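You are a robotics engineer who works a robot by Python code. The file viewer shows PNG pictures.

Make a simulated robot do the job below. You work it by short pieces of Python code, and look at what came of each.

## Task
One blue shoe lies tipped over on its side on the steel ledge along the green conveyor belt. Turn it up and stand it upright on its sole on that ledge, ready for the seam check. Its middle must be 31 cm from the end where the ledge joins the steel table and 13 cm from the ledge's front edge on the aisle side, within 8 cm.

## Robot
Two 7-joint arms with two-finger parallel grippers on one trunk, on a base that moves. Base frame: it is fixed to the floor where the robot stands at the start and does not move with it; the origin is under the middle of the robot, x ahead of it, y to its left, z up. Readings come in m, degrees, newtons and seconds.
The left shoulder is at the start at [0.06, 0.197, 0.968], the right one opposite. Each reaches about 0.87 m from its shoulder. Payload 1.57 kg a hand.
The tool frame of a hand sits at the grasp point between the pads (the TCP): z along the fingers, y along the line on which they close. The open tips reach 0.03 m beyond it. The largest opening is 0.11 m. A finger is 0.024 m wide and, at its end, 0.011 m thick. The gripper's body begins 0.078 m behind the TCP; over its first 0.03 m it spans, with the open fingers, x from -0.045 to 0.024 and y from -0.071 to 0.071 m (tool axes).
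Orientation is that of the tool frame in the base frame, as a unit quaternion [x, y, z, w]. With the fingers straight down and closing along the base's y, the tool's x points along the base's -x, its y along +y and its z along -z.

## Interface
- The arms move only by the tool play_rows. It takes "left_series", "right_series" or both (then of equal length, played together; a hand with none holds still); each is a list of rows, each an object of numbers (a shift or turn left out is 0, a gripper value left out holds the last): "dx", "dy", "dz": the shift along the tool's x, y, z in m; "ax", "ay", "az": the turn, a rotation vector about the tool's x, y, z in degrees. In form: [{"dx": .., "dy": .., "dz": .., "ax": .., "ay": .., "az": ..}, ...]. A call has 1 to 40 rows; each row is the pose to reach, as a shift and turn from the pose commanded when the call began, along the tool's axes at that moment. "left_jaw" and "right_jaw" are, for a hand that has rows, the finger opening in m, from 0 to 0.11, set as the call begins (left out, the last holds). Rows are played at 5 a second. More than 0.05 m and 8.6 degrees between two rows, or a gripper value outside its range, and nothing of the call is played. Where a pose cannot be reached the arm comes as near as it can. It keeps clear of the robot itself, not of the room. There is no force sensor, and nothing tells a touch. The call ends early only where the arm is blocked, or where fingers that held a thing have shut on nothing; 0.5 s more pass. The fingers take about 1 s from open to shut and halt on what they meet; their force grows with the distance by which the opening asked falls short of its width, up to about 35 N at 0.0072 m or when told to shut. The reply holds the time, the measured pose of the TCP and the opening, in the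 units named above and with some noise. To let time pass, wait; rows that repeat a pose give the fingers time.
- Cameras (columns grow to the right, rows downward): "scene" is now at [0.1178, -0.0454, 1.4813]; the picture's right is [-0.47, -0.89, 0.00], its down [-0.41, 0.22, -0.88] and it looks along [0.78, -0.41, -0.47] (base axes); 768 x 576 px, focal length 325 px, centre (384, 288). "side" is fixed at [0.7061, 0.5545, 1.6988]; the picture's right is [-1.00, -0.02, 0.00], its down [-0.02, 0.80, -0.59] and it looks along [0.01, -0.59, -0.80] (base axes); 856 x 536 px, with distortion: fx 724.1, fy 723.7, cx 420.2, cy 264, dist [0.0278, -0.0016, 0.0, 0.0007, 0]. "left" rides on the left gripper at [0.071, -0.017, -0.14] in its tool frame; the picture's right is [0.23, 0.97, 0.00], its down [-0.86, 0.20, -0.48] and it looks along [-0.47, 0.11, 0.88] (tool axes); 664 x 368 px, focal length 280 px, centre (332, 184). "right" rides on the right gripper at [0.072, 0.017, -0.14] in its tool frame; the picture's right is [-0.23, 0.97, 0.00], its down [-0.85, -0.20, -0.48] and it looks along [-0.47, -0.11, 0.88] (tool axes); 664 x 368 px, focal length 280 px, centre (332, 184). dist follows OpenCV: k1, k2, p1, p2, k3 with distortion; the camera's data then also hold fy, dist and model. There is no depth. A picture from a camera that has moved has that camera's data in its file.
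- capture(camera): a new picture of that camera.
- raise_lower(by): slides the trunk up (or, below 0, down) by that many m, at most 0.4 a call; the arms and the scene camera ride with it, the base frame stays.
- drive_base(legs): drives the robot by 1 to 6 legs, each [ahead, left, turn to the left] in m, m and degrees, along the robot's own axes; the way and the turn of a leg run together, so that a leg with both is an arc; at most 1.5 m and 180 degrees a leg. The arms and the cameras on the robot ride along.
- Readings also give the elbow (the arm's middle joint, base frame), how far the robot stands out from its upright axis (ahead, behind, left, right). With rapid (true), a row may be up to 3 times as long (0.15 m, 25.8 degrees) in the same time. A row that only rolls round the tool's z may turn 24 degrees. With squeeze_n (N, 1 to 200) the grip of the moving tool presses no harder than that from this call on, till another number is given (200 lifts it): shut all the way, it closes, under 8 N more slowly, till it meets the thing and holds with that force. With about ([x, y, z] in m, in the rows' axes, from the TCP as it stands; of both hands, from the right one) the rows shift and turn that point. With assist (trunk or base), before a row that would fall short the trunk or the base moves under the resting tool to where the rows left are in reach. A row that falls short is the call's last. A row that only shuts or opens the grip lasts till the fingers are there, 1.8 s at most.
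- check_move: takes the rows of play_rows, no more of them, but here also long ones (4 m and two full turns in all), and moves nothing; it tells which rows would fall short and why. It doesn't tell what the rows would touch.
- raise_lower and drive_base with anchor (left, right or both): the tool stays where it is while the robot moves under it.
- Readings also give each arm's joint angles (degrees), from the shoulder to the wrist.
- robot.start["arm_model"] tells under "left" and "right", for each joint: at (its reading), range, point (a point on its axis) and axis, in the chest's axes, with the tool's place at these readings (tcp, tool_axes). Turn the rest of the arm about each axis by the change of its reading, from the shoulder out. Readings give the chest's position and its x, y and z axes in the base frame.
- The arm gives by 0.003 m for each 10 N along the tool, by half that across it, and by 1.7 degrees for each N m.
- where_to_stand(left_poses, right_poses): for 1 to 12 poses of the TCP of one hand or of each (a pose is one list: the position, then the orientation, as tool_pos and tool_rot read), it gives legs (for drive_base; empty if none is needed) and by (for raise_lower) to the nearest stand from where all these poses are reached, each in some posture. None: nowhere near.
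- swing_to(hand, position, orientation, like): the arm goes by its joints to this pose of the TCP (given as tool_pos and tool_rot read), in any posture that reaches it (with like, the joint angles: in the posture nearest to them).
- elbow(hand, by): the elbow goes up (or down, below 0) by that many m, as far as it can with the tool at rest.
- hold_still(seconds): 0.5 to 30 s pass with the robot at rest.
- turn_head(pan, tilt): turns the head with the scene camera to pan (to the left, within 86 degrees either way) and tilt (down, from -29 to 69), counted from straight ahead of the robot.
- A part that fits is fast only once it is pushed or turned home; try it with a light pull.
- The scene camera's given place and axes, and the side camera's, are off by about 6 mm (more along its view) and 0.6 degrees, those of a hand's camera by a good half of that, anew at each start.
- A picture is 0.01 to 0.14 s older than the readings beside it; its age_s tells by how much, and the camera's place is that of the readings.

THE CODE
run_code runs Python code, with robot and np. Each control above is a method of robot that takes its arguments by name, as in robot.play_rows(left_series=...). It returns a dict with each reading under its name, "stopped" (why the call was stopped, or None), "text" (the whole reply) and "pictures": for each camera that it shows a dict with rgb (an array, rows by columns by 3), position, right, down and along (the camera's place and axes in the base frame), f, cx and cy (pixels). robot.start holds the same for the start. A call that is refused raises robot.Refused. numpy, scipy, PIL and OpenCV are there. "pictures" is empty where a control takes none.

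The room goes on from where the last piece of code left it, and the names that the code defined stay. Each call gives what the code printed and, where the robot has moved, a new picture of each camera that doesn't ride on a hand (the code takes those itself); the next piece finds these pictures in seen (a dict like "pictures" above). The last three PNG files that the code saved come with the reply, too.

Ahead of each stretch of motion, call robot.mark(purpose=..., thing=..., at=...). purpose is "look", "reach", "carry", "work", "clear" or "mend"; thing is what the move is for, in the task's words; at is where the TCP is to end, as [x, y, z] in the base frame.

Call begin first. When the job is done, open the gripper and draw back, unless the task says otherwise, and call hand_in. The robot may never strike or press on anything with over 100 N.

Request:
begin()

```text
The code runs in /workdir/runs/start0.
t: 0.0
left_tool_pos: [0.443, 0.0751, 1.1171]
left_tool_rot: [0.0, 1.0, 0.001, 0.0]
left_width: 0.1101
left_joint angles: [-14.6, 13.3, 4.0, 64.6, -1.0, 102.1, 18.4]
left_elbow: [0.1612, 0.1688, 1.2614]
right_tool_pos: [0.4047, -0.1977, 1.0437]
right_tool_rot: [0.0, 1.0, 0.0, 0.0]
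right_width: 0.11
right_joint angles: [0.6, -0.8, 0.6, 95.4, 0.0, 85.3, -0.1]
right_elbow: [0.093, -0.195, 1.2787]
trunk travel left (down, up): [-0.463, 0.527]
robot x, y, heading: [-0.0017, 0.0024, -0.0]
stands out: [0.49, 0.33, 0.297, 0.307]
chest position: [0.0017, 0.0002, 0.9676]
chest axes: [[1.0, 0.0, -0.0017], [0.0, 1.0, 0.0004], [0.0017, -0.0004, 1.0]]
head pan, tilt: [-27.7, 27.8]
at 0 s; pictures: scene, side
```

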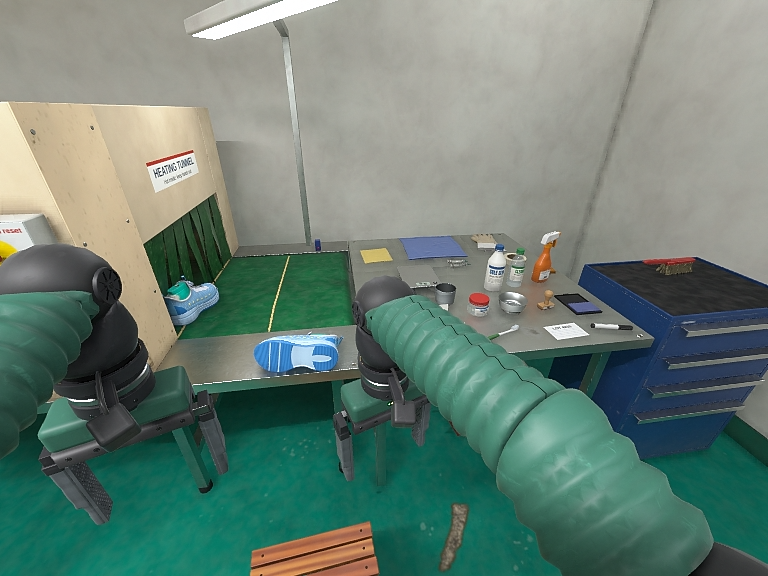

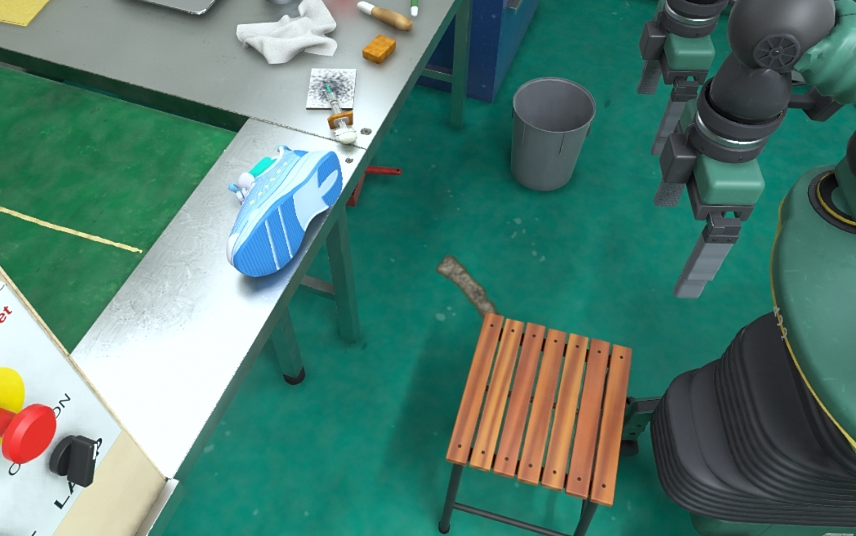

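```python
from PIL import Image
import cv2, json
s=robot.start
print({k:v for k,v in s.items() if k not in('pictures','text')})
for k,p in s['pictures'].items():
    print(k,{a:b for a,b in p.items() if a!='rgb'})
P0=s['pictures']
def zoom(p,box,f,name):
    im=Image.fromarray(np.asarray(p['rgb'] if isinstance(p,dict) else p).astype(np.uint8)).crop(box)
    im=im.resize((int(im.width*f),int(im.height*f)),Image.BICUBIC); im.save(name)
zoom(P0['side'],(180,80,420,320),4,'a.png')
zoom(P0['scene'],(150,280,410,420),4,'b.png')
```

```text
{'stopped': None, 't': 0.0, 'left_tool_pos': [0.443, 0.0751, 1.1171], 'left_tool_rot': [0.0, 1.0, 0.001, 0.0], 'left_width': 0.1101, 'left_joint angles': [-14.6, 13.3, 4.0, 64.6, -1.0, 102.1, 18.4], 'left_elbow': [0.1612, 0.1688, 1.2614], 'right_tool_pos': [0.4047, -0.1977, 1.0437], 'right_tool_rot': [0.0, 1.0, 0.0, 0.0], 'right_width': 0.11, 'right_joint angles': [0.6, -0.8, 0.6, 95.4, 0.0, 85.3, -0.1], 'right_elbow': [0.093, -0.195, 1.2787], 'trunk travel left (down, up)': [-0.463, 0.527], 'robot x, y, heading': [-0.0017, 0.0024, -0.0], 'stands out': [0.49, 0.33, 0.297, 0.307], 'chest position': [0.0017, 0.0002, 0.9676], 'chest axes': [[1.0, 0.0, -0.0017], [0.0, 1.0, 0.0004], [0.0017, -0.0004, 1.0]], 'head pan, tilt': [-27.7, 27.8], 'arm_model': {'left': {'at': [-14.64, 13.3, 4.03, 64.57, -0.96, 102.11, 18.35], 'range': [[-129.0, 129.0], [-18.0, 155.0], [-147.0, 147.0], [2.0, 147.0], [-164.0, 164.0], [-115.0, 115.0], [-172.0, 172.0]], 'point': [[0.0586, 0.1975, -0.099], [0.0584, 0.1976, 0.001], [0.079, 0.1922, 0.0917], [0.1598, 0.1685, 0.2953], [0.2446, 0.141, 0.351], [0.4397, 0.0762, 0.3957], [0.4399, 0.0762, 0.3257]], 'axis': [[-0.0017, 0.0004, 1.0], [0.2527, 0.9675, 0.0], [-0.221, 0.0578, -0.9736], [0.3182, 0.9479, -0.016], [-0.9275, 0.3078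, -0.2123], [0.3149, 0.9491, 0.0003], [-0.0026, 0.0005, 1.0]], 'slides': [False, False, False, False, False, False, False], 'tcp': [0.4404, 0.0761, 0.1527], 'tool_axes': [[-1.0, 0.0, -0.0026], [0.0, 1.0, -0.0005], [0.0026, -0.0005, -1.0]]}, 'right': {'at': [0.62, -0.78, 0.55, 95.45, 0.02, 85.3, -0.07], 'range': [[-129.0, 129.0], [-18.0, 155.0], [-147.0, 147.0], [2.0, 147.0], [-164.0, 164.0], [-115.0, 115.0], [-172.0, 172.0]], 'point': [[0.0586, -0.1968, -0.0989], [0.0584, -0.1968, 0.0011], [0.057, -0.1968, 0.0943], [0.0891, -0.1967, 0.3123], [0.1906, -0.1968, 0.3398], [0.4003, -0.197, 0.323], [0.4005, -0.1971, 0.253]], 'axis': [[0.0017, -0.0004, -1.0], [0.0108, 0.9999, -0.0004], [-0.0153, 0.0005, 0.9999], [0.0012, 1.0, -0.0005], [0.9968, -0.0012, -0.0797], [0.0012, 1.0, -0.0002], [0.0024, -0.0002, -1.0]], 'slides': [False, False, False, False, False, False, False], 'tcp': [0.4009, -0.1971, 0.08], 'tool_axes': [[-1.0, 0.0, -0.0024], [0.0, 1.0, -0.0002], [0.0024, -0.0002, -1.0]]}}}
scene {'position': array([ 0.1178, -0.0454,  1.4813]), 'right': array([-4.651e-01, -8.853e-01,  4.000e-04]), 'down': array([-0.4144,  0.2173, -0.8838]), 'along': array([ 0.7823, -0.4112, -0.4679]), 'f': 325.2, 'cx': 384.0, 'cy': 288.0, 'age_s': 0.031}
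right {'position': array([ 0.3334, -0.1803,  1.1852]), 'right': array([ 0.2274,  0.9738, -0.001 ]), 'down': array([ 0.8561, -0.1994,  0.4769]), 'along': array([ 0.4642, -0.1092, -0.879 ]), 'f': 280.2, 'cx': 332.0, 'cy': 184.0, 'age_s': 0.025}
left {'position': array([0.3736, 0.0582, 1.2592]), 'right': array([-2.266e-01,  9.740e-01,  8.000e-04]), 'down': array([0.8562, 0.1988, 0.4769]), 'along': array([ 0.4643,  0.1088, -0.879 ]), 'f': 280.2, 'cx': 332.0, 'cy': 184.0, 'age_s': 0.039}
side {'position': array([0.7061, 0.5545, 1.6988]), 'right': array([-0.9998, -0.0213,  0.    ]), 'down': array([-0.0171,  0.8035, -0.595 ]), 'along': array([ 0.0127, -0.5949, -0.8037]), 'f': 724.1, 'cx': 420.2, 'cy': 264.0, 'fy': 723.7, 'dist': array([ 0.0278, -0.0016,  0.    ,  0.0007,  0.    ]), 'model': 'radial', 'age_s': 0.102}
at 0 s; pictures: a.png, b.png
```

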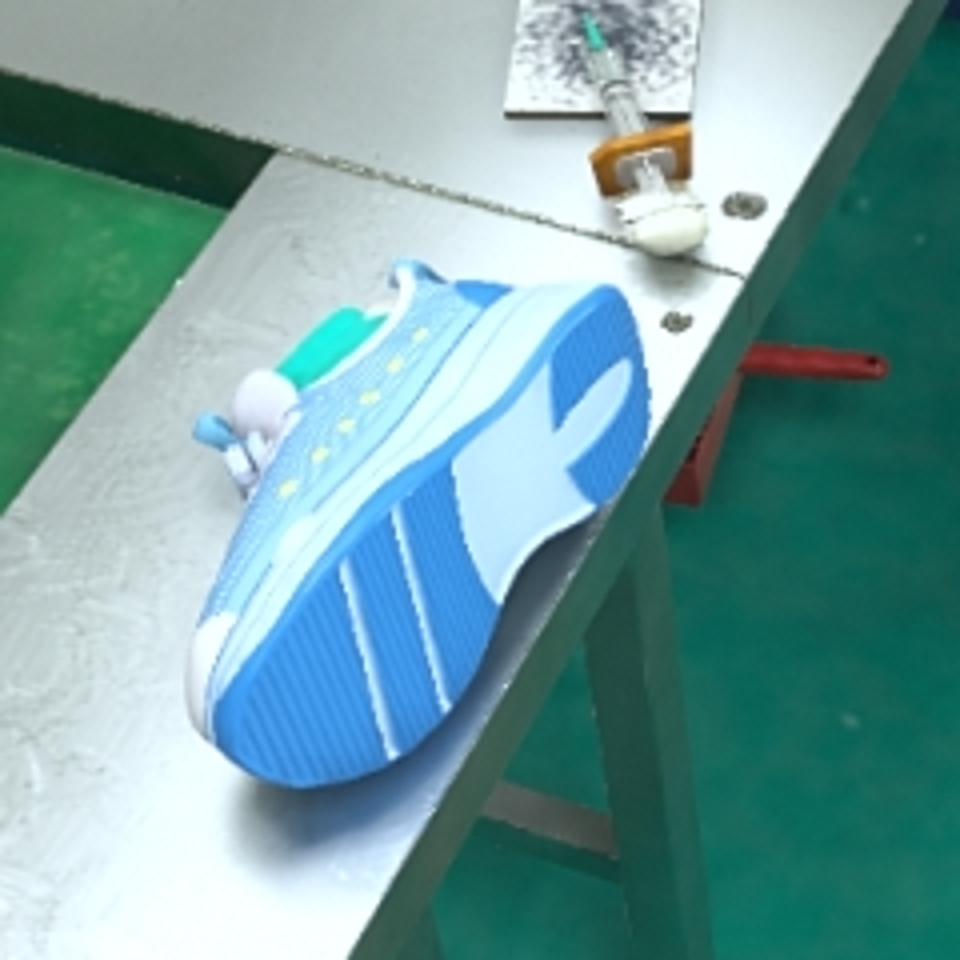

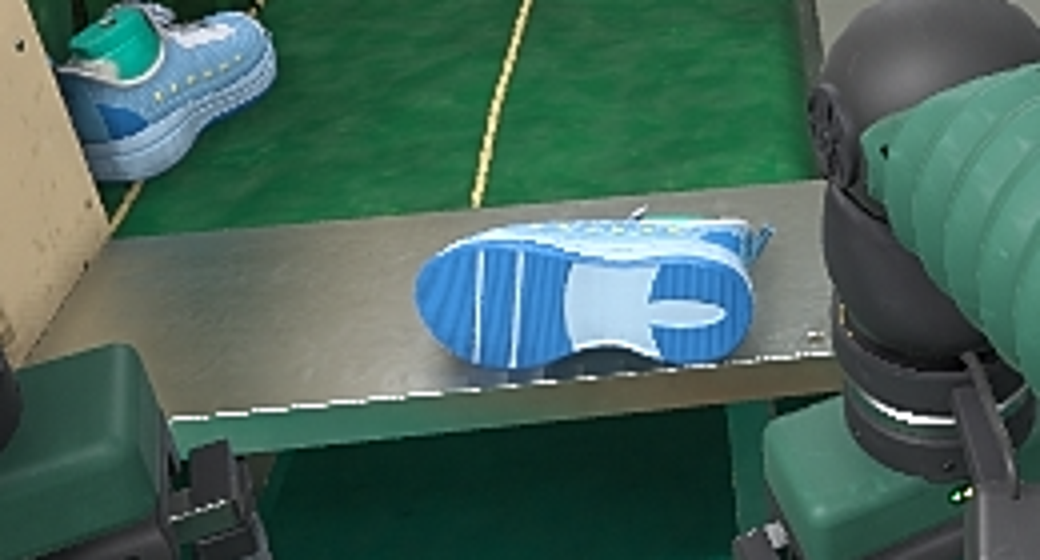

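```python
def ray(p,uv):
    u,v=uv
    if 'dist' in p:
        K=np.array([[p['f'],0,p['cx']],[0,p['fy'],p['cy']],[0,0,1]])
        x,y=cv2.undistortPoints(np.array([[[u,v]]],float),K,np.array(p['dist'],float))[0,0]
    else: x=(u-p['cx'])/p['f'];y=(v-p['cy'])/p['f']
    d=x*np.array(p['right'])+y*np.array(p['down'])+np.array(p['along'])
    return np.array(p['position']),d/np.linalg.norm(d)
def proj(p,X):
    X=np.atleast_2d(X)-p['position']
    c=np.stack([X@p['right'],X@p['down'],X@p['along']],1)
    K=np.array([[p['f'],0,p['cx']],[0,p.get('fy',p['f']),p['cy']],[0,0,1]],float)
    return cv2.projectPoints(c,np.zeros(3),np.zeros(3),K,np.array(p.get('dist',np.zeros(5)),float))[0][:,0]
def tri(*a):
    A=np.zeros((3,3));b=np.zeros(3);rs=[]
    for p,uv in a:
        o,d=ray(p,uv);M=np.eye(3)-np.outer(d,d);A+=M;b+=M@o;rs.append((o,M))
    X=np.linalg.solve(A,b)
    return X,[np.linalg.norm(M@(X-o)) for o,M in rs]
def onz(p,uv,z):
    o,d=ray(p,uv);return o+d*(z-o[2])/d[2]
np.set_printoptions(precision=4,suppress=True)
sd=lambda x,y:(180+x/4-.5,80+y/4-.5)
sc=lambda x,y:(150+x/4-.5,280+y/4-.5)
S,C=P0['side'],P0['scene']
pairs={'line1 top':(sd(342,562),sc(481,250)),'line1 bot':(sd(393,758),sc(476,364)),'line2 top':(sd(394,505),sc(520,251)),'line2 bot':(sd(447,712),sc(515,366)),
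'slot end':(sd(628,361),sc(726,314)),'arch front top':(sd(453,461),sc(571,263)),'arch front bot':(sd(498,603),sc(577,350)),'arch rear top':(sd(550,360),sc(657,266)),'arch rear bot':(sd(596,508),sc(660,360)),
'yellow end':((140,250),sc(476,205)),'heel tab':(sd(405,268),sc(767,230)),'ledge corner tunnel':((69,357),sc(112,238))}
for k,(a,b) in pairs.items(): print(k,*tri((S,a),(C,b)))
Image.fromarray(P0['left']['rgb']).save('l.png');Image.fromarray(P0['right']['rgb']).save('r.png')
zoom(C,(0,180,480,576),2.4,'b.png')
```

```text
line1 top [ 0.9414 -0.106   0.9045] [np.float64(0.0007198087335538552), np.float64(0.0007198087335536932)]
line1 bot [ 0.935  -0.0868  0.8112] [np.float64(0.0015251526627326458), np.float64(0.001525152662732471)]
line2 top [ 0.9257 -0.131   0.9062] [np.float64(0.0014230941661075558), np.float64(0.0014230941661076961)]
line2 bot [ 0.9183 -0.1111  0.8106] [np.float64(7.617630179295797e-05), np.float64(7.617630179275064e-05)]
slot end [ 0.8577 -0.2581  0.8497] [np.float64(0.0017648382163635364), np.float64(0.0017648382163634648)]
arch front top [ 0.9099 -0.1624  0.8952] [np.float64(0.001563601004365876), np.float64(0.0015636010043657577)]
arch front bot [ 0.902  -0.155   0.8219] [np.float64(0.0010223661548112522), np.float64(0.0010223661548111984)]
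arch rear top [ 0.88   -0.2169  0.8931] [np.float64(0.001347918935719559), np.float64(0.0013479189357195691)]
arch rear bot [ 0.8691 -0.2082  0.8171] [np.float64(0.0016904479056560622), np.float64(0.0016904479056560901)]
yellow end [ 1.1562 -0.1253  0.8029] [np.float64(0.0010072746386968706), np.float64(0.0010072746386971094)]
heel tab [ 0.9604 -0.3282  0.8329] [np.float64(0.00011725431670850839), np.float64(0.00011725431670888229)]
ledge corner tunnel [1.1455 0.1278 0.884 ] [np.float64(0.020486793821809155), np.float64(0.02048679382180916)]
at 0 s; pictures: l.png, r.png, b.png
```

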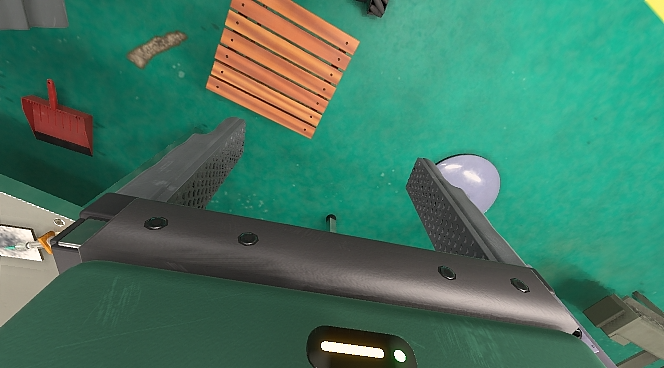

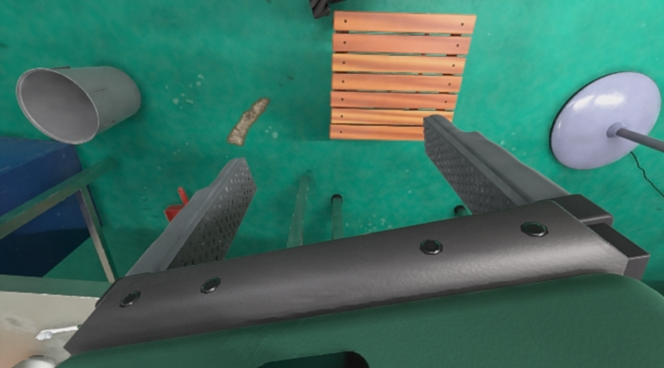

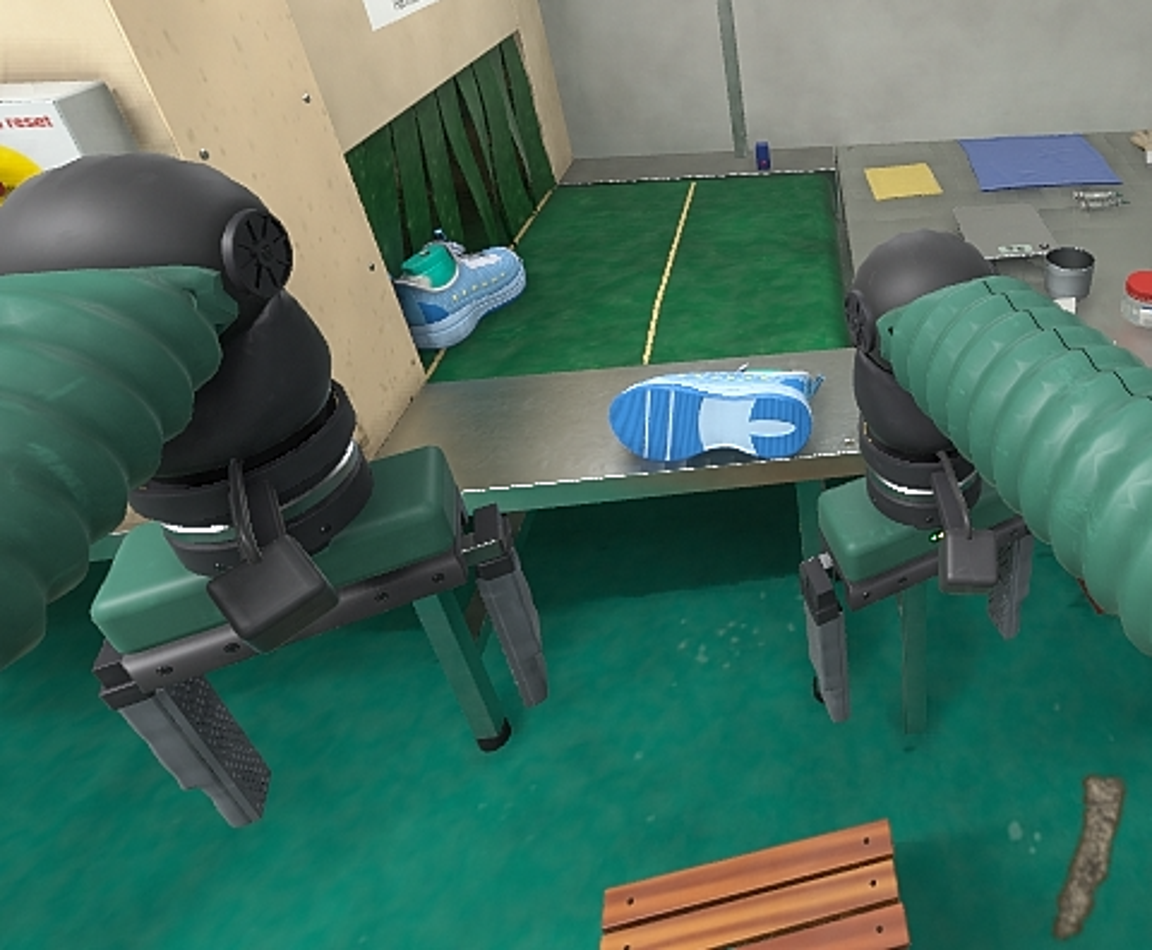

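```python
print('screw',tri((S,sd(677,322)),(C,sc(814,336))))
for z in (0.79,0.80,0.81):
    print(z)
    print(' side front',[onz(S,u,z) for u in [sd(745,277),sd(350,958),(172,478),(455,0)]])
    print(' scene front',[onz(C,u,z) for u in [sc(175,420),sc(828,353),(653,338)]])
    print(' side back',[onz(S,u,z) for u in [sd(277,150),(69,357)]])
    print(' scene back',[onz(C,u,z) for u in [sc(112,238),sc(825,181)]])
L,Rr=P0['left'],P0['right']
print('stool')
print(tri((S,(486,313)),(Rr,(330,139)),(C,(370,521)),(L,(206,87))))
print(tri((S,(447,459)),(C,(251,550)),(L,(311,138))))
print(tri((S,(632,348)),(Rr,(334,11))))
print(tri((S,(613,504)),(Rr,(476,14)),(L,(360,41))))
print('bin',tri((S,(554,103)),(Rr,(58,106))))
print('lamp',onz(Rr,(615,130),0.04),onz(L,(466,185),0.04))
def ortho(p,z,x0,x1,y0,y1,res):
    xs=np.arange(x1,x0,-res);ys=np.arange(y1,y0,-res)
    X,Y=np.meshgrid(xs,ys,indexing='ij')
    uv=proj(p,np.stack([X.ravel(),Y.ravel(),np.full(X.size,z)],1)).reshape(*X.shape,2).astype(np.float32)
    return cv2.remap(np.asarray(p['rgb']),uv[...,0],uv[...,1],cv2.INTER_LINEAR)
Image.fromarray(np.hstack([ortho(p,0.805,0.4,1.6,-0.8,0.6,0.002) for p in (S,C)])).save('a.png')
zoom(S,(420,240,856,536),2.5,'b.png')
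```

```text
screw (array([ 0.8467, -0.3214,  0.81  ]), [np.float64(0.0003812803154153545), np.float64(0.00038128031541568067)])
0.79
 side front [array([ 0.8222, -0.3699,  0.79  ]), array([ 0.9446, -0.0123,  0.79  ]), array([1.0299, 0.2284, 0.79  ]), array([ 0.6615, -0.8191,  0.79  ])]
 scene front [array([1.    , 0.1179, 0.79  ]), array([ 0.8448, -0.3312,  0.79  ]), array([ 0.5003, -1.3171,  0.79  ])]
 side back [array([ 1.0419, -0.4469,  0.79  ]), array([1.215 , 0.0565, 0.79  ])]
 scene back [array([1.2715, 0.1654, 0.79  ]), array([ 1.0624, -0.4225,  0.79  ])]
0.8
 side front [array([ 0.8209, -0.3597,  0.8   ]), array([ 0.9419, -0.006 ,  0.8   ]), array([1.0264, 0.232 , 0.8   ]), array([ 0.6619, -0.804 ,  0.8   ])]
 scene front [array([0.9873, 0.1156, 0.8   ]), array([ 0.8343, -0.3271,  0.8   ]), array([ 0.4947, -1.2987,  0.8   ])]
 side back [array([ 1.0382, -0.4358,  0.8   ]), array([1.2094, 0.062 , 0.8   ])]
 scene back [array([1.2549, 0.1624, 0.8   ]), array([ 1.0487, -0.417 ,  0.8   ])]
0.81
 side front [array([ 0.8196, -0.3495,  0.81  ]), array([0.9393, 0.0002, 0.81  ]), array([1.0228, 0.2355, 0.81  ]), array([ 0.6624, -0.7889,  0.81  ])]
 scene front [array([0.9745, 0.1132, 0.81  ]), array([ 0.8237, -0.3229,  0.81  ]), array([ 0.4892, -1.2803,  0.81  ])]
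 side back [array([ 1.0345, -0.4248,  0.81  ]), array([1.2038, 0.0675, 0.81  ])]
 scene back [array([1.2382, 0.1593, 0.81  ]), array([ 1.0351, -0.4116,  0.81  ])]
stool
(array([ 0.586 , -0.2475,  0.4518]), [np.float64(0.0029855604081402798), np.float64(0.0038967510447605927), np.float64(0.0040251407463553915), np.float64(0.004292842376506748)])
(array([0.6674, 0.0629, 0.454 ]), [np.float64(0.001913018225870889), np.float64(0.005679839052060052), np.float64(0.007108485346967268)])
(array([ 0.2995, -0.1696,  0.4517]), [np.float64(0.005780064812511428), np.float64(0.0057800648125113895)])
(array([0.3778, 0.1366, 0.4508]), [np.float64(0.006729136882686341), np.float64(0.0072676831562045055), np.float64(0.0031173089567796465)])
bin (array([ 0.3388, -1.1345,  0.233 ]), [np.float64(0.0050425523521760145), np.float64(0.005042552352175962)])
lamp [0.9566 0.8952 0.04  ] [0.8727 0.8581 0.04  ]
at 0 s; pictures: a.png, b.png
```

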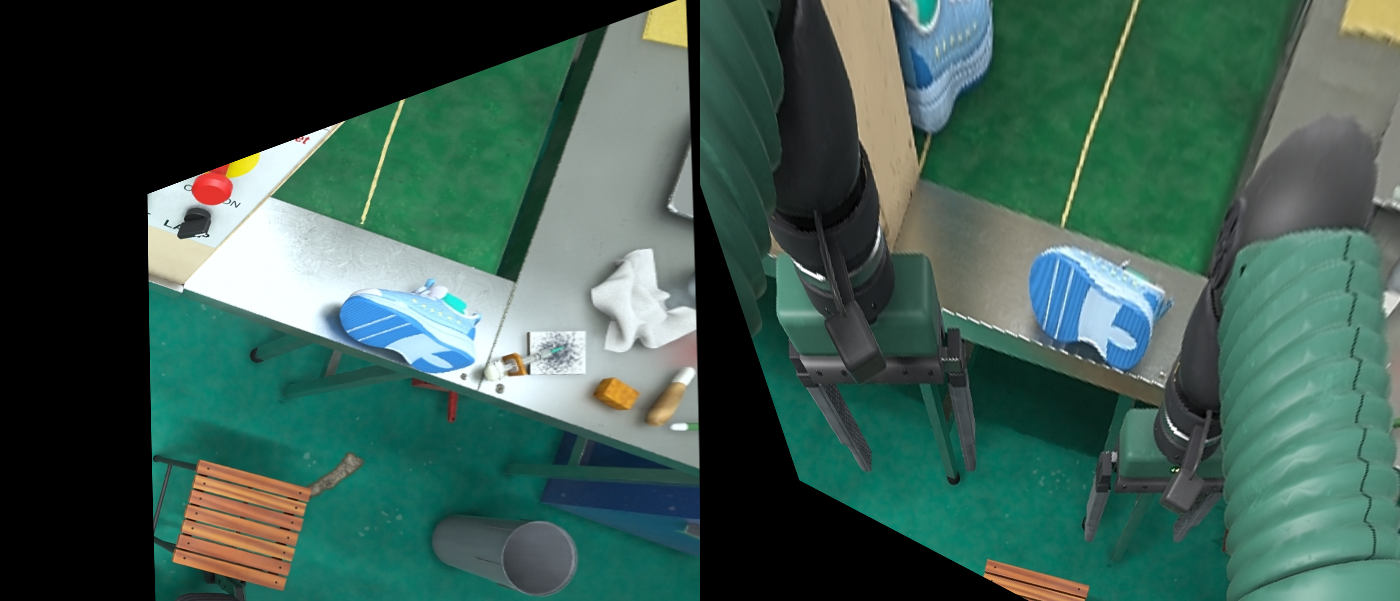

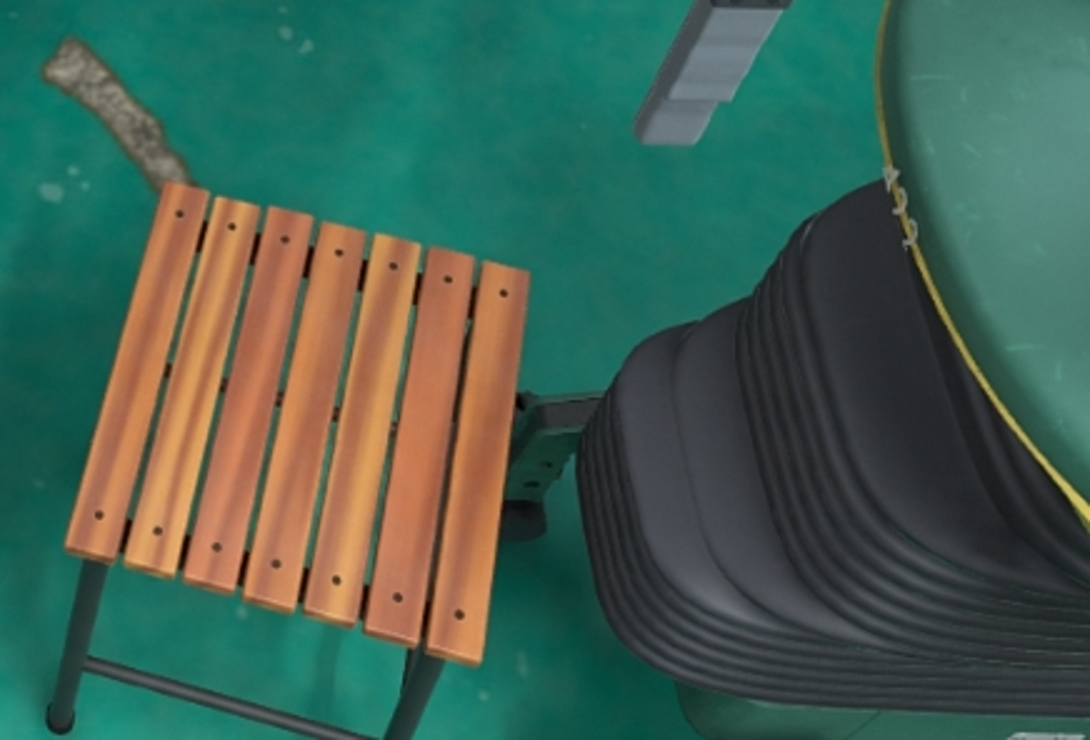

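```python
robot.mark(purpose='look',thing='floor beside the stool',at=s['left_tool_pos'])
r=robot.turn_head(pan=-75,tilt=58)
print(r['text'])
C1=r['pictures'].get('scene') or robot.capture(camera='scene')['pictures']['scene']
def grid(im,x1,y1,res,step=0.2):
    im=im.copy()
    for k in range(-10,11):
        v=k*step
        i=int(round((x1-v)/res));j=int(round((y1-v)/res))
        cv2.line(im,(0,i),(im.shape[1],i),(255,255,0),1);cv2.putText(im,'%.2f'%v,(2,i-2),0,0.4,(255,255,255))
        cv2.line(im,(j,0),(j,im.shape[0]),(255,255,0),1);cv2.putText(im,'%.2f'%v,(j+2,12),0,0.4,(255,255,255))
    return im
ims=[grid(ortho(p,0.0,-0.6,1.2,-1.4,0.6,0.003),1.2,0.6,0.003) for p in (S,C,Rr,C1)]
Image.fromarray(np.vstack([np.hstack(ims[:2]),np.hstack(ims[2:])])).save('a.png')
```

```text
t: 1.6
left_tool_pos: [0.4433, 0.0751, 1.1167]
left_tool_rot: [0.0, 1.0, 0.001, -0.001]
left_width: 0.1101
left_joint angles: [-14.6, 13.4, 4.0, 64.5, -1.0, 102.1, 18.3]
left_elbow: [0.1612, 0.1688, 1.2614]
right_tool_pos: [0.4046, -0.1979, 1.0439]
right_tool_rot: [0.0, 1.0, 0.001, 0.0]
right_width: 0.11
right_joint angles: [0.6, -0.8, 0.5, 95.4, 0.0, 85.4, -0.1]
right_elbow: [0.093, -0.195, 1.2787]
trunk travel left (down, up): [-0.463, 0.527]
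robot x, y, heading: [-0.0017, 0.0024, -0.0]
stands out: [0.491, 0.33, 0.297, 0.307]
chest position: [0.0017, 0.0002, 0.9676]
chest axes: [[1.0, 0.0, -0.0016], [0.0, 1.0, 0.0004], [0.0016, -0.0004, 1.0]]
head pan, tilt: [-75.0, 58.0]
at 2 s; pictures: scene, side, a.png
```

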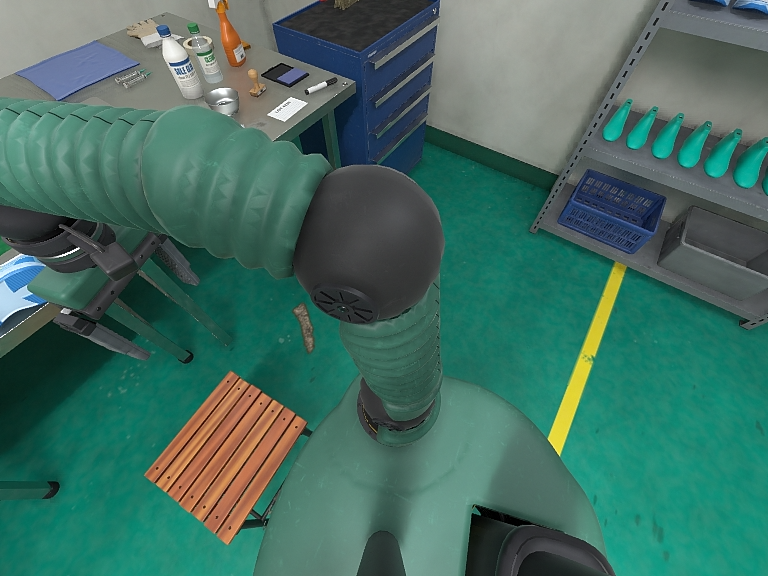

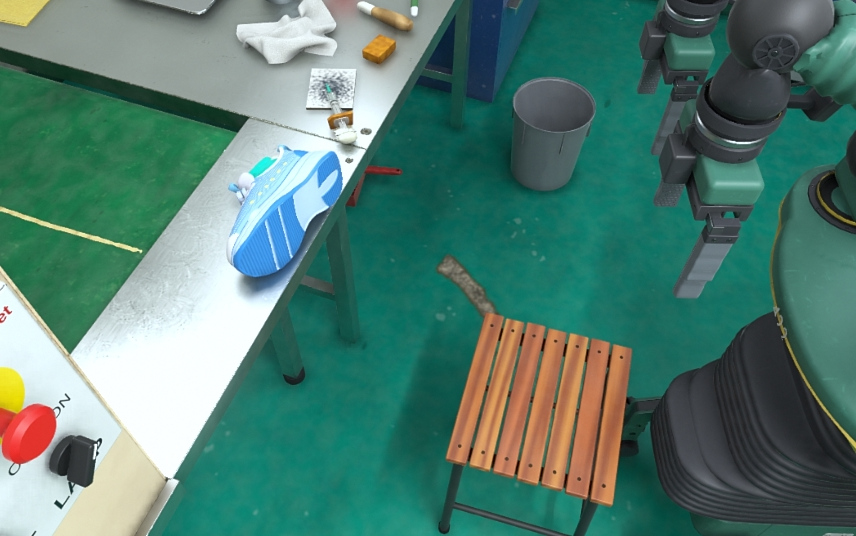

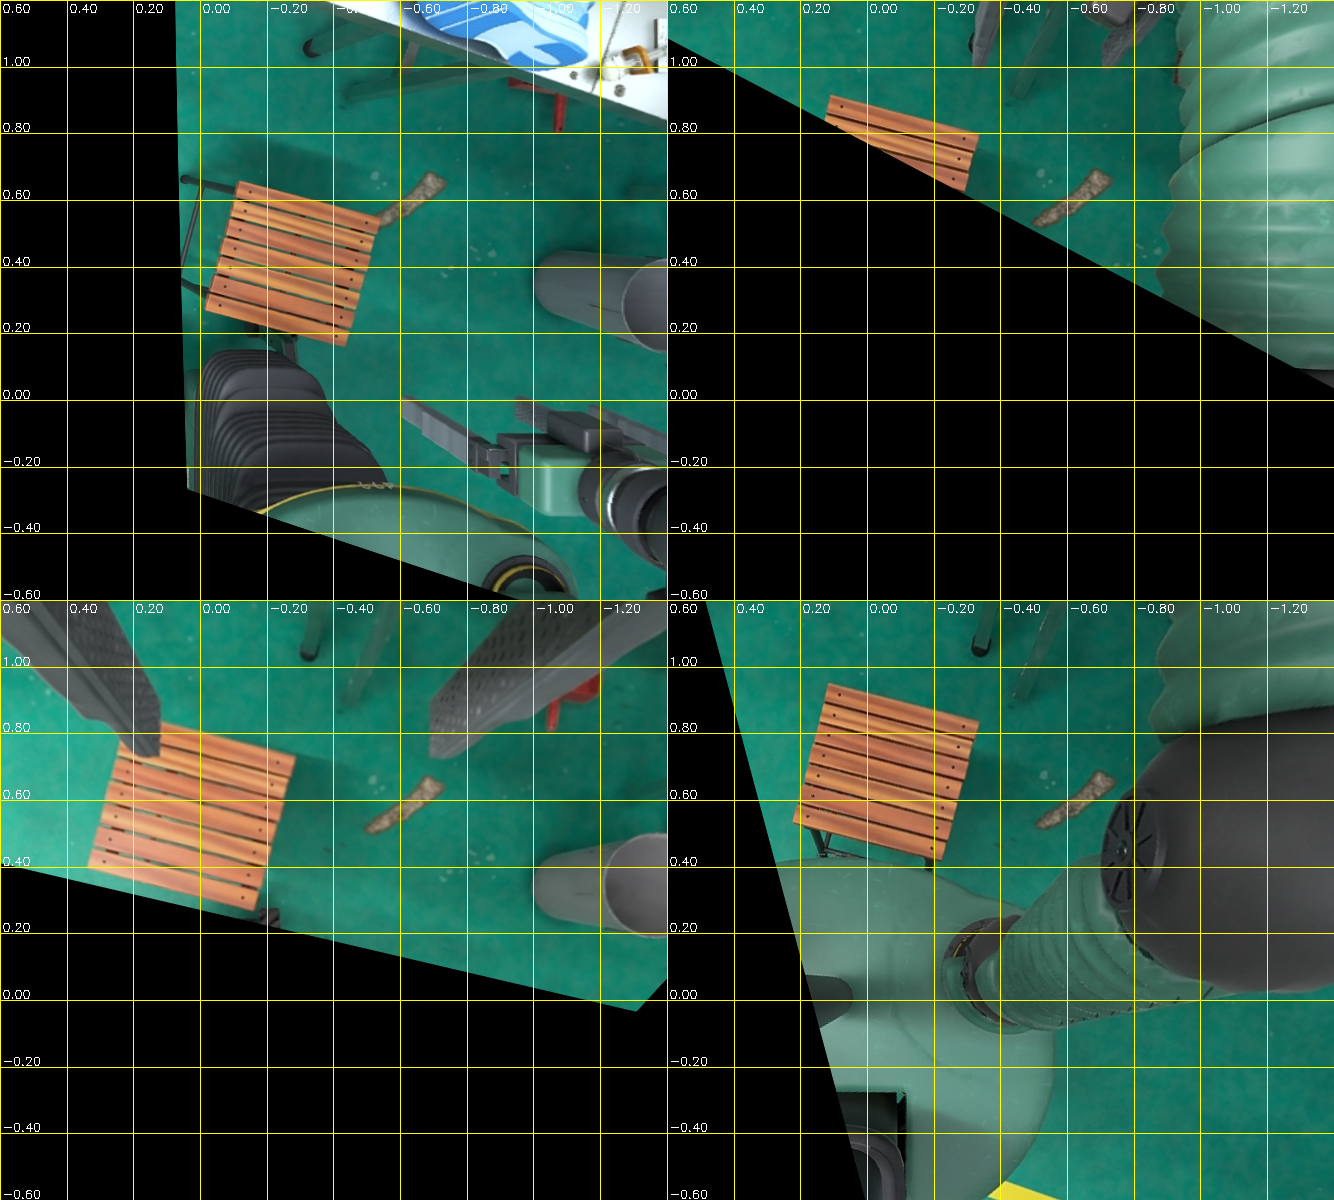

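```python
from scipy.spatial.transform import Rotation as Ro, Slerp
from scipy.optimize import least_squares
ZL=0.807
O=np.array([0.819,-0.352,ZL]);a=np.radians(-19.1)
N=np.array([np.cos(a),np.sin(a),0]);U=np.array([-np.sin(a),np.cos(a),0]);Z=np.array([0,0,1.])
W=lambda u,n,h:O+u*U+n*N+h*Z
LF=lambda X:(np.asarray(X)-O)@np.stack([U,N,Z],1)
pts={k:tri((S,a_),(C,b_))[0] for k,(a_,b_) in pairs.items()}
for k,v in pts.items():print(k,LF(v))
print('lace tab',LF(tri((S,sd(207,428)),(C,sc(640,212)))[0]))
sp=np.array([pts[k] for k in list(pts)[2:9]]);c0=sp.mean(0);nn=np.linalg.svd(sp-c0)[2][2];nn*=np.sign(nn@N)
print('sole',LF(c0),nn@U,nn@N,nn[2],(sp-c0)@nn)
def orthoF(p,o,e1,e2,r1,r2,res,step=0.02):
    A,B=np.meshgrid(np.arange(r1[1],r1[0],-res),np.arange(r2[1],r2[0],-res))
    X=o+A.reshape(-1,1)*e1+B.reshape(-1,1)*e2
    uv=proj(p,X).reshape(*A.shape,2).astype(np.float32)
    im=cv2.remap(np.asarray(p['rgb']),uv[...,0],uv[...,1],cv2.INTER_CUBIC);g=im.copy()
    for k in range(-60,61):
        v=k*step;j=int(round((r1[1]-v)/res));i=int(round((r2[1]-v)/res))
        cv2.line(g,(0,i),(im.shape[1],i),(255,0,0),1);cv2.line(g,(j,0),(j,im.shape[0]),(255,0,0),1)
    im=cv2.addWeighted(im,.7,g,.3,0)
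    for k in range(-60,61):
        v=k*step;j=int(round((r1[1]-v)/res));i=int(round((r2[1]-v)/res))
        cv2.putText(im,'%.0f'%(v*100),(2,i-2),0,0.45,(200,0,0));cv2.putText(im,'%.0f'%(v*100),(j+2,12),0,0.45,(200,0,0))
    return im
el=np.cross(Z,nn);el/=np.linalg.norm(el);ew=np.cross(nn,el)
Image.fromarray(orthoF(S,c0,el,nn,(-.16,.18),(-.06,.16),0.0003)).save('a.png')
zoom(C,(155,270,230,335),12,'b.png')
AM=s['arm_model']['left']
def fk(q,full=False):
    R=np.eye(3);t=np.zeros(3);ps=[]
    for i in range(7):
        p=np.array(AM['point'][i]);ps.append(R@p+t)
        Ri=Ro.from_rotvec(np.array(AM['axis'][i])*np.radians(q[i]-AM['at'][i])).as_matrix()
        t=t+R@(p-Ri@p);R=R@Ri
    out=(R@np.array(AM['tcp'])+t,R@np.array(AM['tool_axes']).T)
    return out+(ps,) if full else out
rg=np.array(AM['range'])
def ik(p,R,q0,st):
    Rb=Ro.from_euler('z',st[2],degrees=True).as_matrix();pc=Rb.T@(p-np.array([st[0],st[1],st[3]]));Rc=Rb.T@R
    def f(q):
        a,b=fk(q);return np.r_[(a-pc)*100,Ro.from_matrix(b.T@Rc).as_rotvec()*30,(q-q0)*0.003]
    r=least_squares(f,np.clip(q0,rg[:,0]+1,rg[:,1]-1),bounds=(rg[:,0],rg[:,1]));return r.x,np.linalg.norm(r.fun[:6])
def Rtool(phi,e=U):
    # phi: lean of the fingers from straight down toward the belt
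    n=np.cross(e,Z);z=-Z*np.cos(np.radians(phi))+n*np.sin(np.radians(phi));x=-e
    return np.stack([x,np.cross(z,x),z],1)
for st in [(0.355,-0.583,-16,0.968),(0.355,-0.583,-16,1.05)]:
    q=np.array(AM['at']);print(st)
    for p,phi in [(W(.19,.08,.2),-7),(W(.19,.07,.05),-7),(W(.25,.1,.12),30),(W(.32,.13,.07),70),(W(.32,.03,.10),70),(W(.32,-.02,.2),50)]:
        q,e=ik(p,Rtool(phi),q,st);print(q.round(0),round(e,3))
```

```text
line1 top [0.2725 0.0352 0.0975]
line1 bot [0.2886 0.0228 0.0042]
line2 top [0.2438 0.0285 0.0992]
line2 bot [0.2602 0.015  0.0036]
slot end [0.1014 0.0058 0.0427]
arch front top [0.2089 0.0238 0.0882]
arch front bot [0.2133 0.014  0.0149]
arch rear top [0.1476 0.0134 0.0861]
arch rear bot [0.1523 0.0003 0.0101]
yellow end [ 0.3245  0.2444 -0.0041]
heel tab [0.0688 0.1259 0.0259]
ledge corner tunnel [0.5602 0.1516 0.077 ]
lace tab [0.1753 0.1624 0.0259]
sole [0.1896 0.0144 0.0493] -0.11517076251331164 0.9807110071394125 -0.1579291484739343 [-0.0003 -0.0003  0.0028  0.0008  0.0023 -0.002  -0.0034]
(0.355, -0.583, -16, 0.968)
[ 35.  53.  -8.  21.   2. 111.  47.] 0.021
[33. 45. -8. 64.  1. 77. 47.] 0.003
[54. 35.  3. 73. 27. 56. 23.] 0.002
[ 80.  57.  30.  75.  65.  45. -29.] 0.004
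[ 92.  49.  29.  85.  65.  53. -32.] 0.001
[85. 33. 17. 74. 43. 66. -0.] 0.002
(0.355, -0.583, -16, 1.05)
[ 30.  46. -16.  51.   7.  90.  45.] 0.002
[ 29.  52. -15.  69.   8.  66.  44.] 0.002
[53. 40.  1. 80. 33. 46. 14.] 0.003
[ 80.  68.  29.  72.  68.  44. -39.] 0.004
[ 92.  59.  28.  84.  66.  51. -42.] 0.001
[ 84.  37.  15.  82.  48.  58. -12.] 0.002
at 2 s; pictures: a.png, b.png
```

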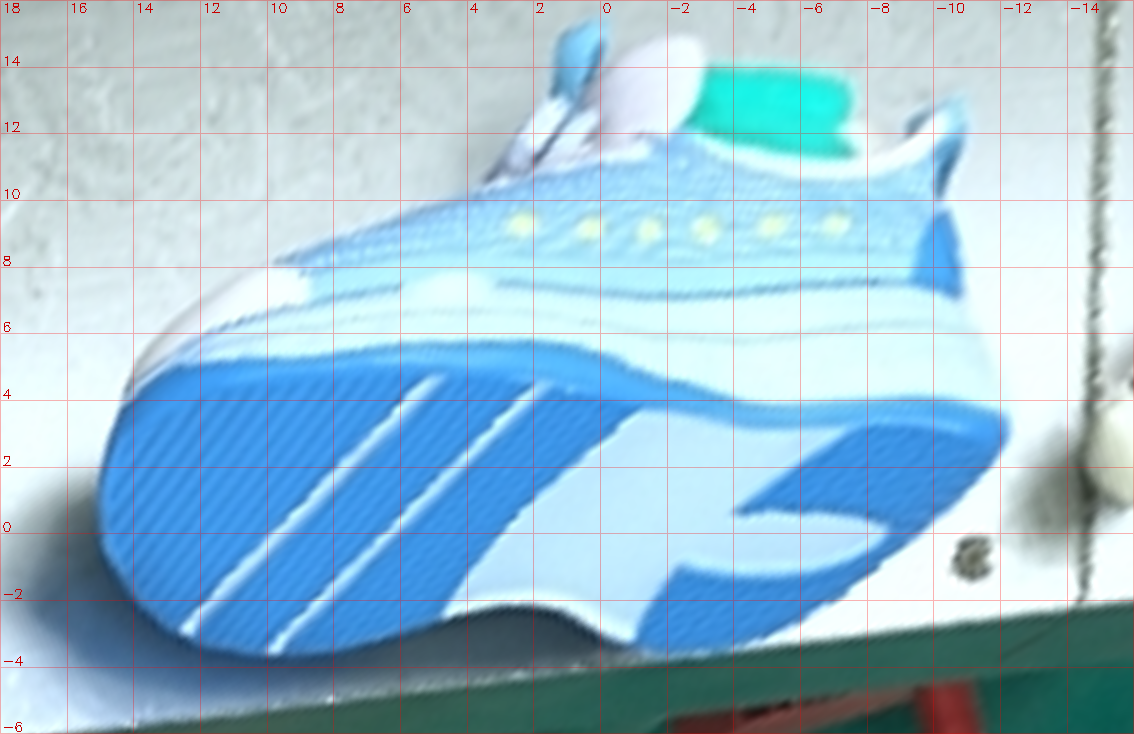

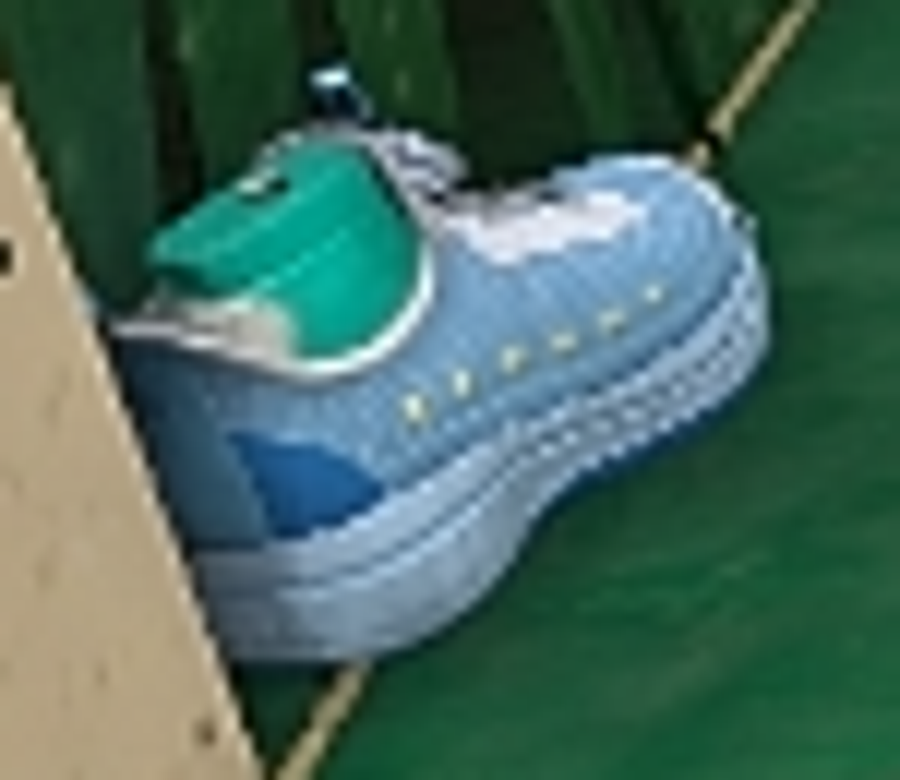

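```python
print('bin rim',[onz(S,u,0.28) for u in [(513,100),(595,108),(552,133),(556,78)]],[onz(Rr,u,0.28) for u in [(100,115),(16,92),(75,145),(40,68)]])
print('bin foot',onz(S,(543,190),0),onz(Rr,(141,98),0))
def Rt(phi,e=U,lean=0): return Rtool(phi,e)@Ro.from_euler('y',-lean,degrees=True).as_matrix()
print(Rt(0,U,10)[:,2]@U)
for n_,zc,lean in [(-.33,.968,0),(-.33,.968,10),(-.33,1.04,0),(-.33,1.04,10)]:
    b=W(-.36,n_,0);st=(b[0],b[1],-18,zc)
    q=np.array(AM['at']);print(st,lean)
    for p,phi,e_ in [(W(.23,.085,.16),-9,el),(W(.25,.065,.05),-9,el),(W(.3,.1,.09),30,U),(W(.355,.16,.07),65,U),(W(.34,.03,.085),72,U),(W(.3,-.02,.17),60,U)]:
        q,e=ik(p,Rt(phi,e_,lean),q,st);print(q.round(0),round(e,3))
print('bottle',tri((C,(500,246)),(C1,(163,29))),tri((C,(480,299)),(C,(480,299)),(C1,(190,115))))
```

```text
bin rim [array([ 0.4702, -1.0979,  0.28  ]), array([ 0.2356, -1.0675,  0.28  ]), array([ 0.3683, -0.9615,  0.28  ]), array([ 0.3362, -1.1988,  0.28  ])] [array([ 0.3926, -0.968 ,  0.28  ]), array([ 0.2692, -1.1796,  0.28  ]), array([ 0.4642, -1.1144,  0.28  ]), array([ 0.2263, -1.0569,  0.28  ])]
bin foot [ 0.352  -1.0017  0.    ] [ 0.3871 -1.0036  0.    ]
0.17364817766693033
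(np.float64(0.3893684153555374), np.float64(-0.5841997017136068), -18, 0.968) 0
[ 37.  46. -15.  42.   3.  98.  34.] 0.004
[ 38.  47. -15.  61.   3.  78.  32.] 0.002
[59. 40. -2. 72. 33. 58. 13.] 0.002
[ 76.  58.  19.  66.  63.  51. -20.] 0.002
[ 95.  50.  21.  84.  69.  61. -37.] 0.001
[ 96.  29.  16.  92.  59.  66. -22.] 0.001
(np.float64(0.3893684153555374), np.float64(-0.5841997017136068), -18, 0.968) 10
[ 29.  37. -21.  60.  -1.  82.  36.] 0.001
[ 31.  41. -21.  75.   0.  63.  35.] 0.001
[54. 33. -6. 84. 34. 43. 13.] 0.003
[ 74.  51.  16.  79.  80.  40. -35.] 0.005
[ 91.  43.  16.  97.  85.  55. -49.] 0.001
[ 91.  22.  11. 103.  70.  57. -30.] 0.001
(np.float64(0.3893684153555374), np.float64(-0.5841997017136068), -18, 1.04) 0
[ 34.  46. -18.  57.   5.  84.  34.] 0.001
[ 37.  52. -17.  66.   6.  68.  32.] 0.001
[60. 45.  0. 77. 35. 49.  8.] 0.002
[ 79.  67.  24.  64.  61.  47. -26.] 0.002
[ 98.  61.  27.  83.  65.  56. -43.] 0.001
[100.  37.  23.  96.  58.  58. -30.] 0.001
(np.float64(0.3893684153555374), np.float64(-0.5841997017136068), -18, 1.04) 10
[ 27.  39. -22.  70.   1.  70.  37.] 0.001
[ 30.  47. -21.  79.   2.  54.  35.] 0.001
[60. 39.  3. 88. 33. 33.  9.] 0.004
[ 92.  69.  48.  78.  51.  21. -32.] 0.005
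[117.  69.  55.  95.  51.  29. -45.] 0.001
[123.  41.  53. 107.  49.  34. -29.] 0.001
bottle (array([ 1.0046, -1.0451,  1.0133]), [np.float64(0.0001594584586113842), np.float64(0.0001594584586107603)]) (array([ 1.0139, -0.9908,  0.7749]), [np.float64(0.0007208866183043895), np.float64(0.0007208866183043895), np.float64(0.001441773236608574)])
at 2 s; pictures: none, as the robot has not moved
```

```python
robot.mark(purpose='reach',thing='blue shoe',at=W(.25,.065,.05).round(3).tolist())
r=robot.drive_base(legs=[[-0.09,-0.38,0],[0.06,-0.08,-17]])
print(r['text'])
for c in('left','right'): Image.fromarray(robot.capture(camera=c)['pictures'][c]['rgb']).save(c[0]+'.png')
```

```text
t: 5.7
left_tool_pos: [0.4039, -0.5291, 1.1176]
left_tool_rot: [0.149, 0.989, 0.001, -0.001]
left_width: 0.1101
left_joint angles: [-14.7, 13.4, 4.0, 64.5, -1.0, 102.2, 18.4]
left_elbow: [0.1645, -0.355, 1.2612]
right_tool_pos: [0.2849, -0.7793, 1.0459]
right_tool_rot: [0.149, 0.989, 0.001, -0.001]
right_width: 0.11
right_joint angles: [0.6, -0.8, 0.5, 95.4, 0.1, 85.4, -0.1]
right_elbow: [-0.0127, -0.6863, 1.2792]
trunk travel left (down, up): [-0.463, 0.527]
robot x, y, heading: [-0.0442, -0.47, -16.9]
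stands out: [0.491, 0.332, 0.286, 0.301]
chest position: [-0.0428, -0.47, 0.9681]
chest axes: [[0.9557, -0.2942, -0.0015], [0.2942, 0.9557, 0.0004], [0.0014, -0.0008, 1.0]]
head pan, tilt: [-75.0, 58.0]
at 6 s; pictures: scene, side, l.png, r.png
```

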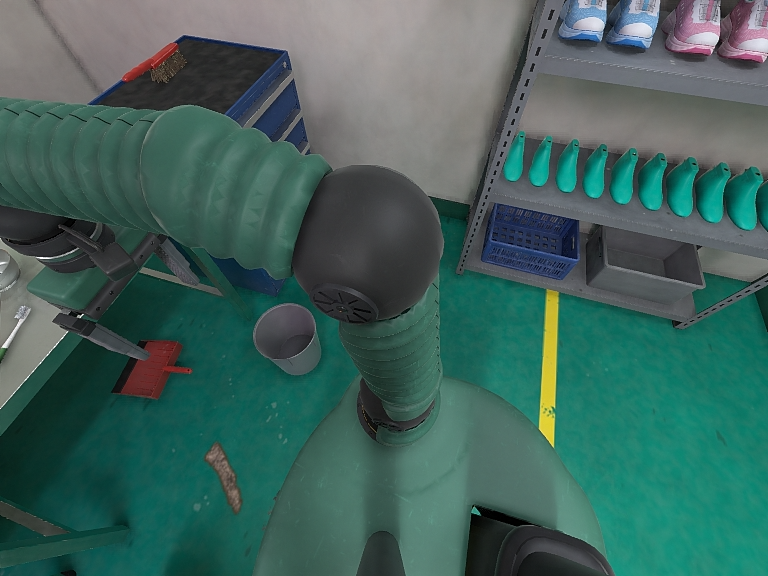

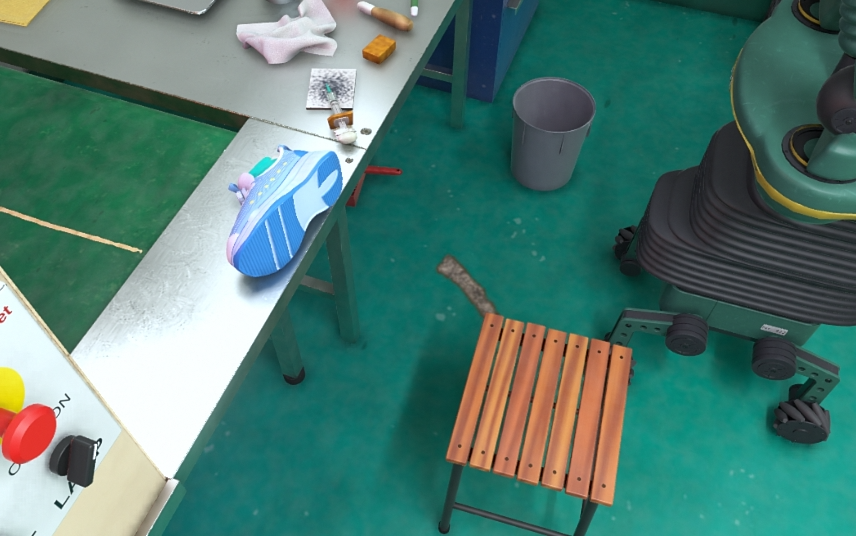

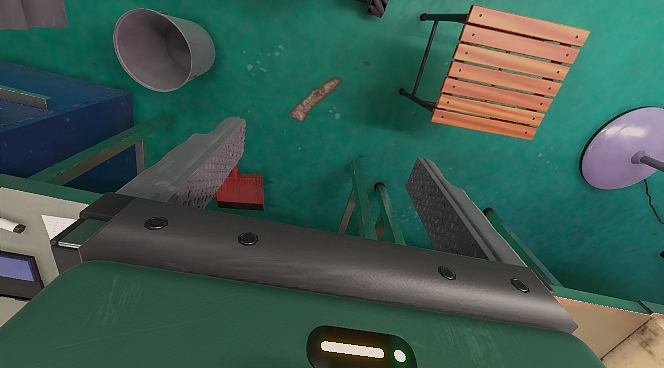

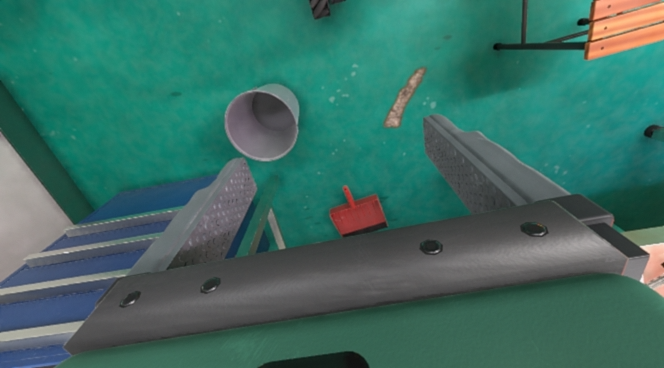

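```python
cap=lambda c:robot.capture(camera=c)['pictures'][c]
L2,R2=cap('left'),cap('right')
bx,by,bh=r['robot x, y, heading']
RB=lambda X:Ro.from_euler('z',-bh,degrees=True).apply(np.asarray(X)-[bx,by,0])
print('stool feet',RB(onz(L2,(420,17),0.01)),RB(onz(L2,(399,91),0.01)),RB(onz(R2,(493,46),0.01)))
print('wheels',RB(onz(L2,(386,10),0.06)),RB(onz(R2,(311,10),0.06)),RB(onz(S,(803,430),0.05)))
print('bin',RB(onz(R2,(299,127),0.28)),RB(onz(R2,(300,108),0.0)),RB(onz(L2,(192,58),0.28)))
print('dustpan',RB(onz(R2,(345,186),0.03)),'goal',RB([0.385,-0.58,0]),'leg',RB([0.9,-0.43,0]))
```

```text
stool feet [0.2501 0.3764 0.01  ] [0.5275 0.3891 0.01  ] [0.5178 0.3972 0.01  ]
wheels [0.262  0.2348 0.06  ] [ 0.2516 -0.236   0.06  ] [-0.2282  0.2241  0.05  ]
bin [ 0.576  -0.3516  0.28  ] [ 0.5739 -0.3769  0.    ] [ 0.545  -0.3607  0.28  ]
dustpan [ 0.9662 -0.2694  0.03  ] goal [0.4426 0.0195 0.    ] leg [0.8918 0.3128 0.    ]
at 6 s; pictures: none, as the robot has not moved
```

```python
robot.mark(purpose='reach',thing='blue shoe',at=W(.25,.065,.05).round(3).tolist())
r=robot.drive_base(legs=[[0.445,0.025,0]])
print(r['stopped'])
r=robot.turn_head(pan=45,tilt=42)
print(r['text'])
```

```text
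None
t: 10.6
left_tool_pos: [0.8362, -0.6373, 1.1154]
left_tool_rot: [0.15, 0.989, -0.001, -0.002]
left_width: 0.1101
left_joint angles: [-14.6, 13.4, 4.0, 64.5, -1.0, 102.1, 18.4]
left_elbow: [0.5955, -0.465, 1.2634]
right_tool_pos: [0.7185, -0.8858, 1.045]
right_tool_rot: [0.15, 0.989, 0.001, 0.0]
right_width: 0.11
right_joint angles: [0.6, -0.8, 0.5, 95.4, 0.0, 85.4, -0.1]
right_elbow: [0.421, -0.794, 1.2778]
trunk travel left (down, up): [-0.463, 0.527]
robot x, y, heading: [0.3879, -0.5786, -17.5]
stands out: [0.491, 0.312, 0.282, 0.302]
chest position: [0.3946, -0.5793, 0.9667]
chest axes: [[0.9549, -0.2968, -0.0017], [0.2968, 0.9549, 0.0003], [0.0015, -0.0008, 1.0]]
head pan, tilt: [44.9, 41.9]
at 11 s; pictures: scene, side
```

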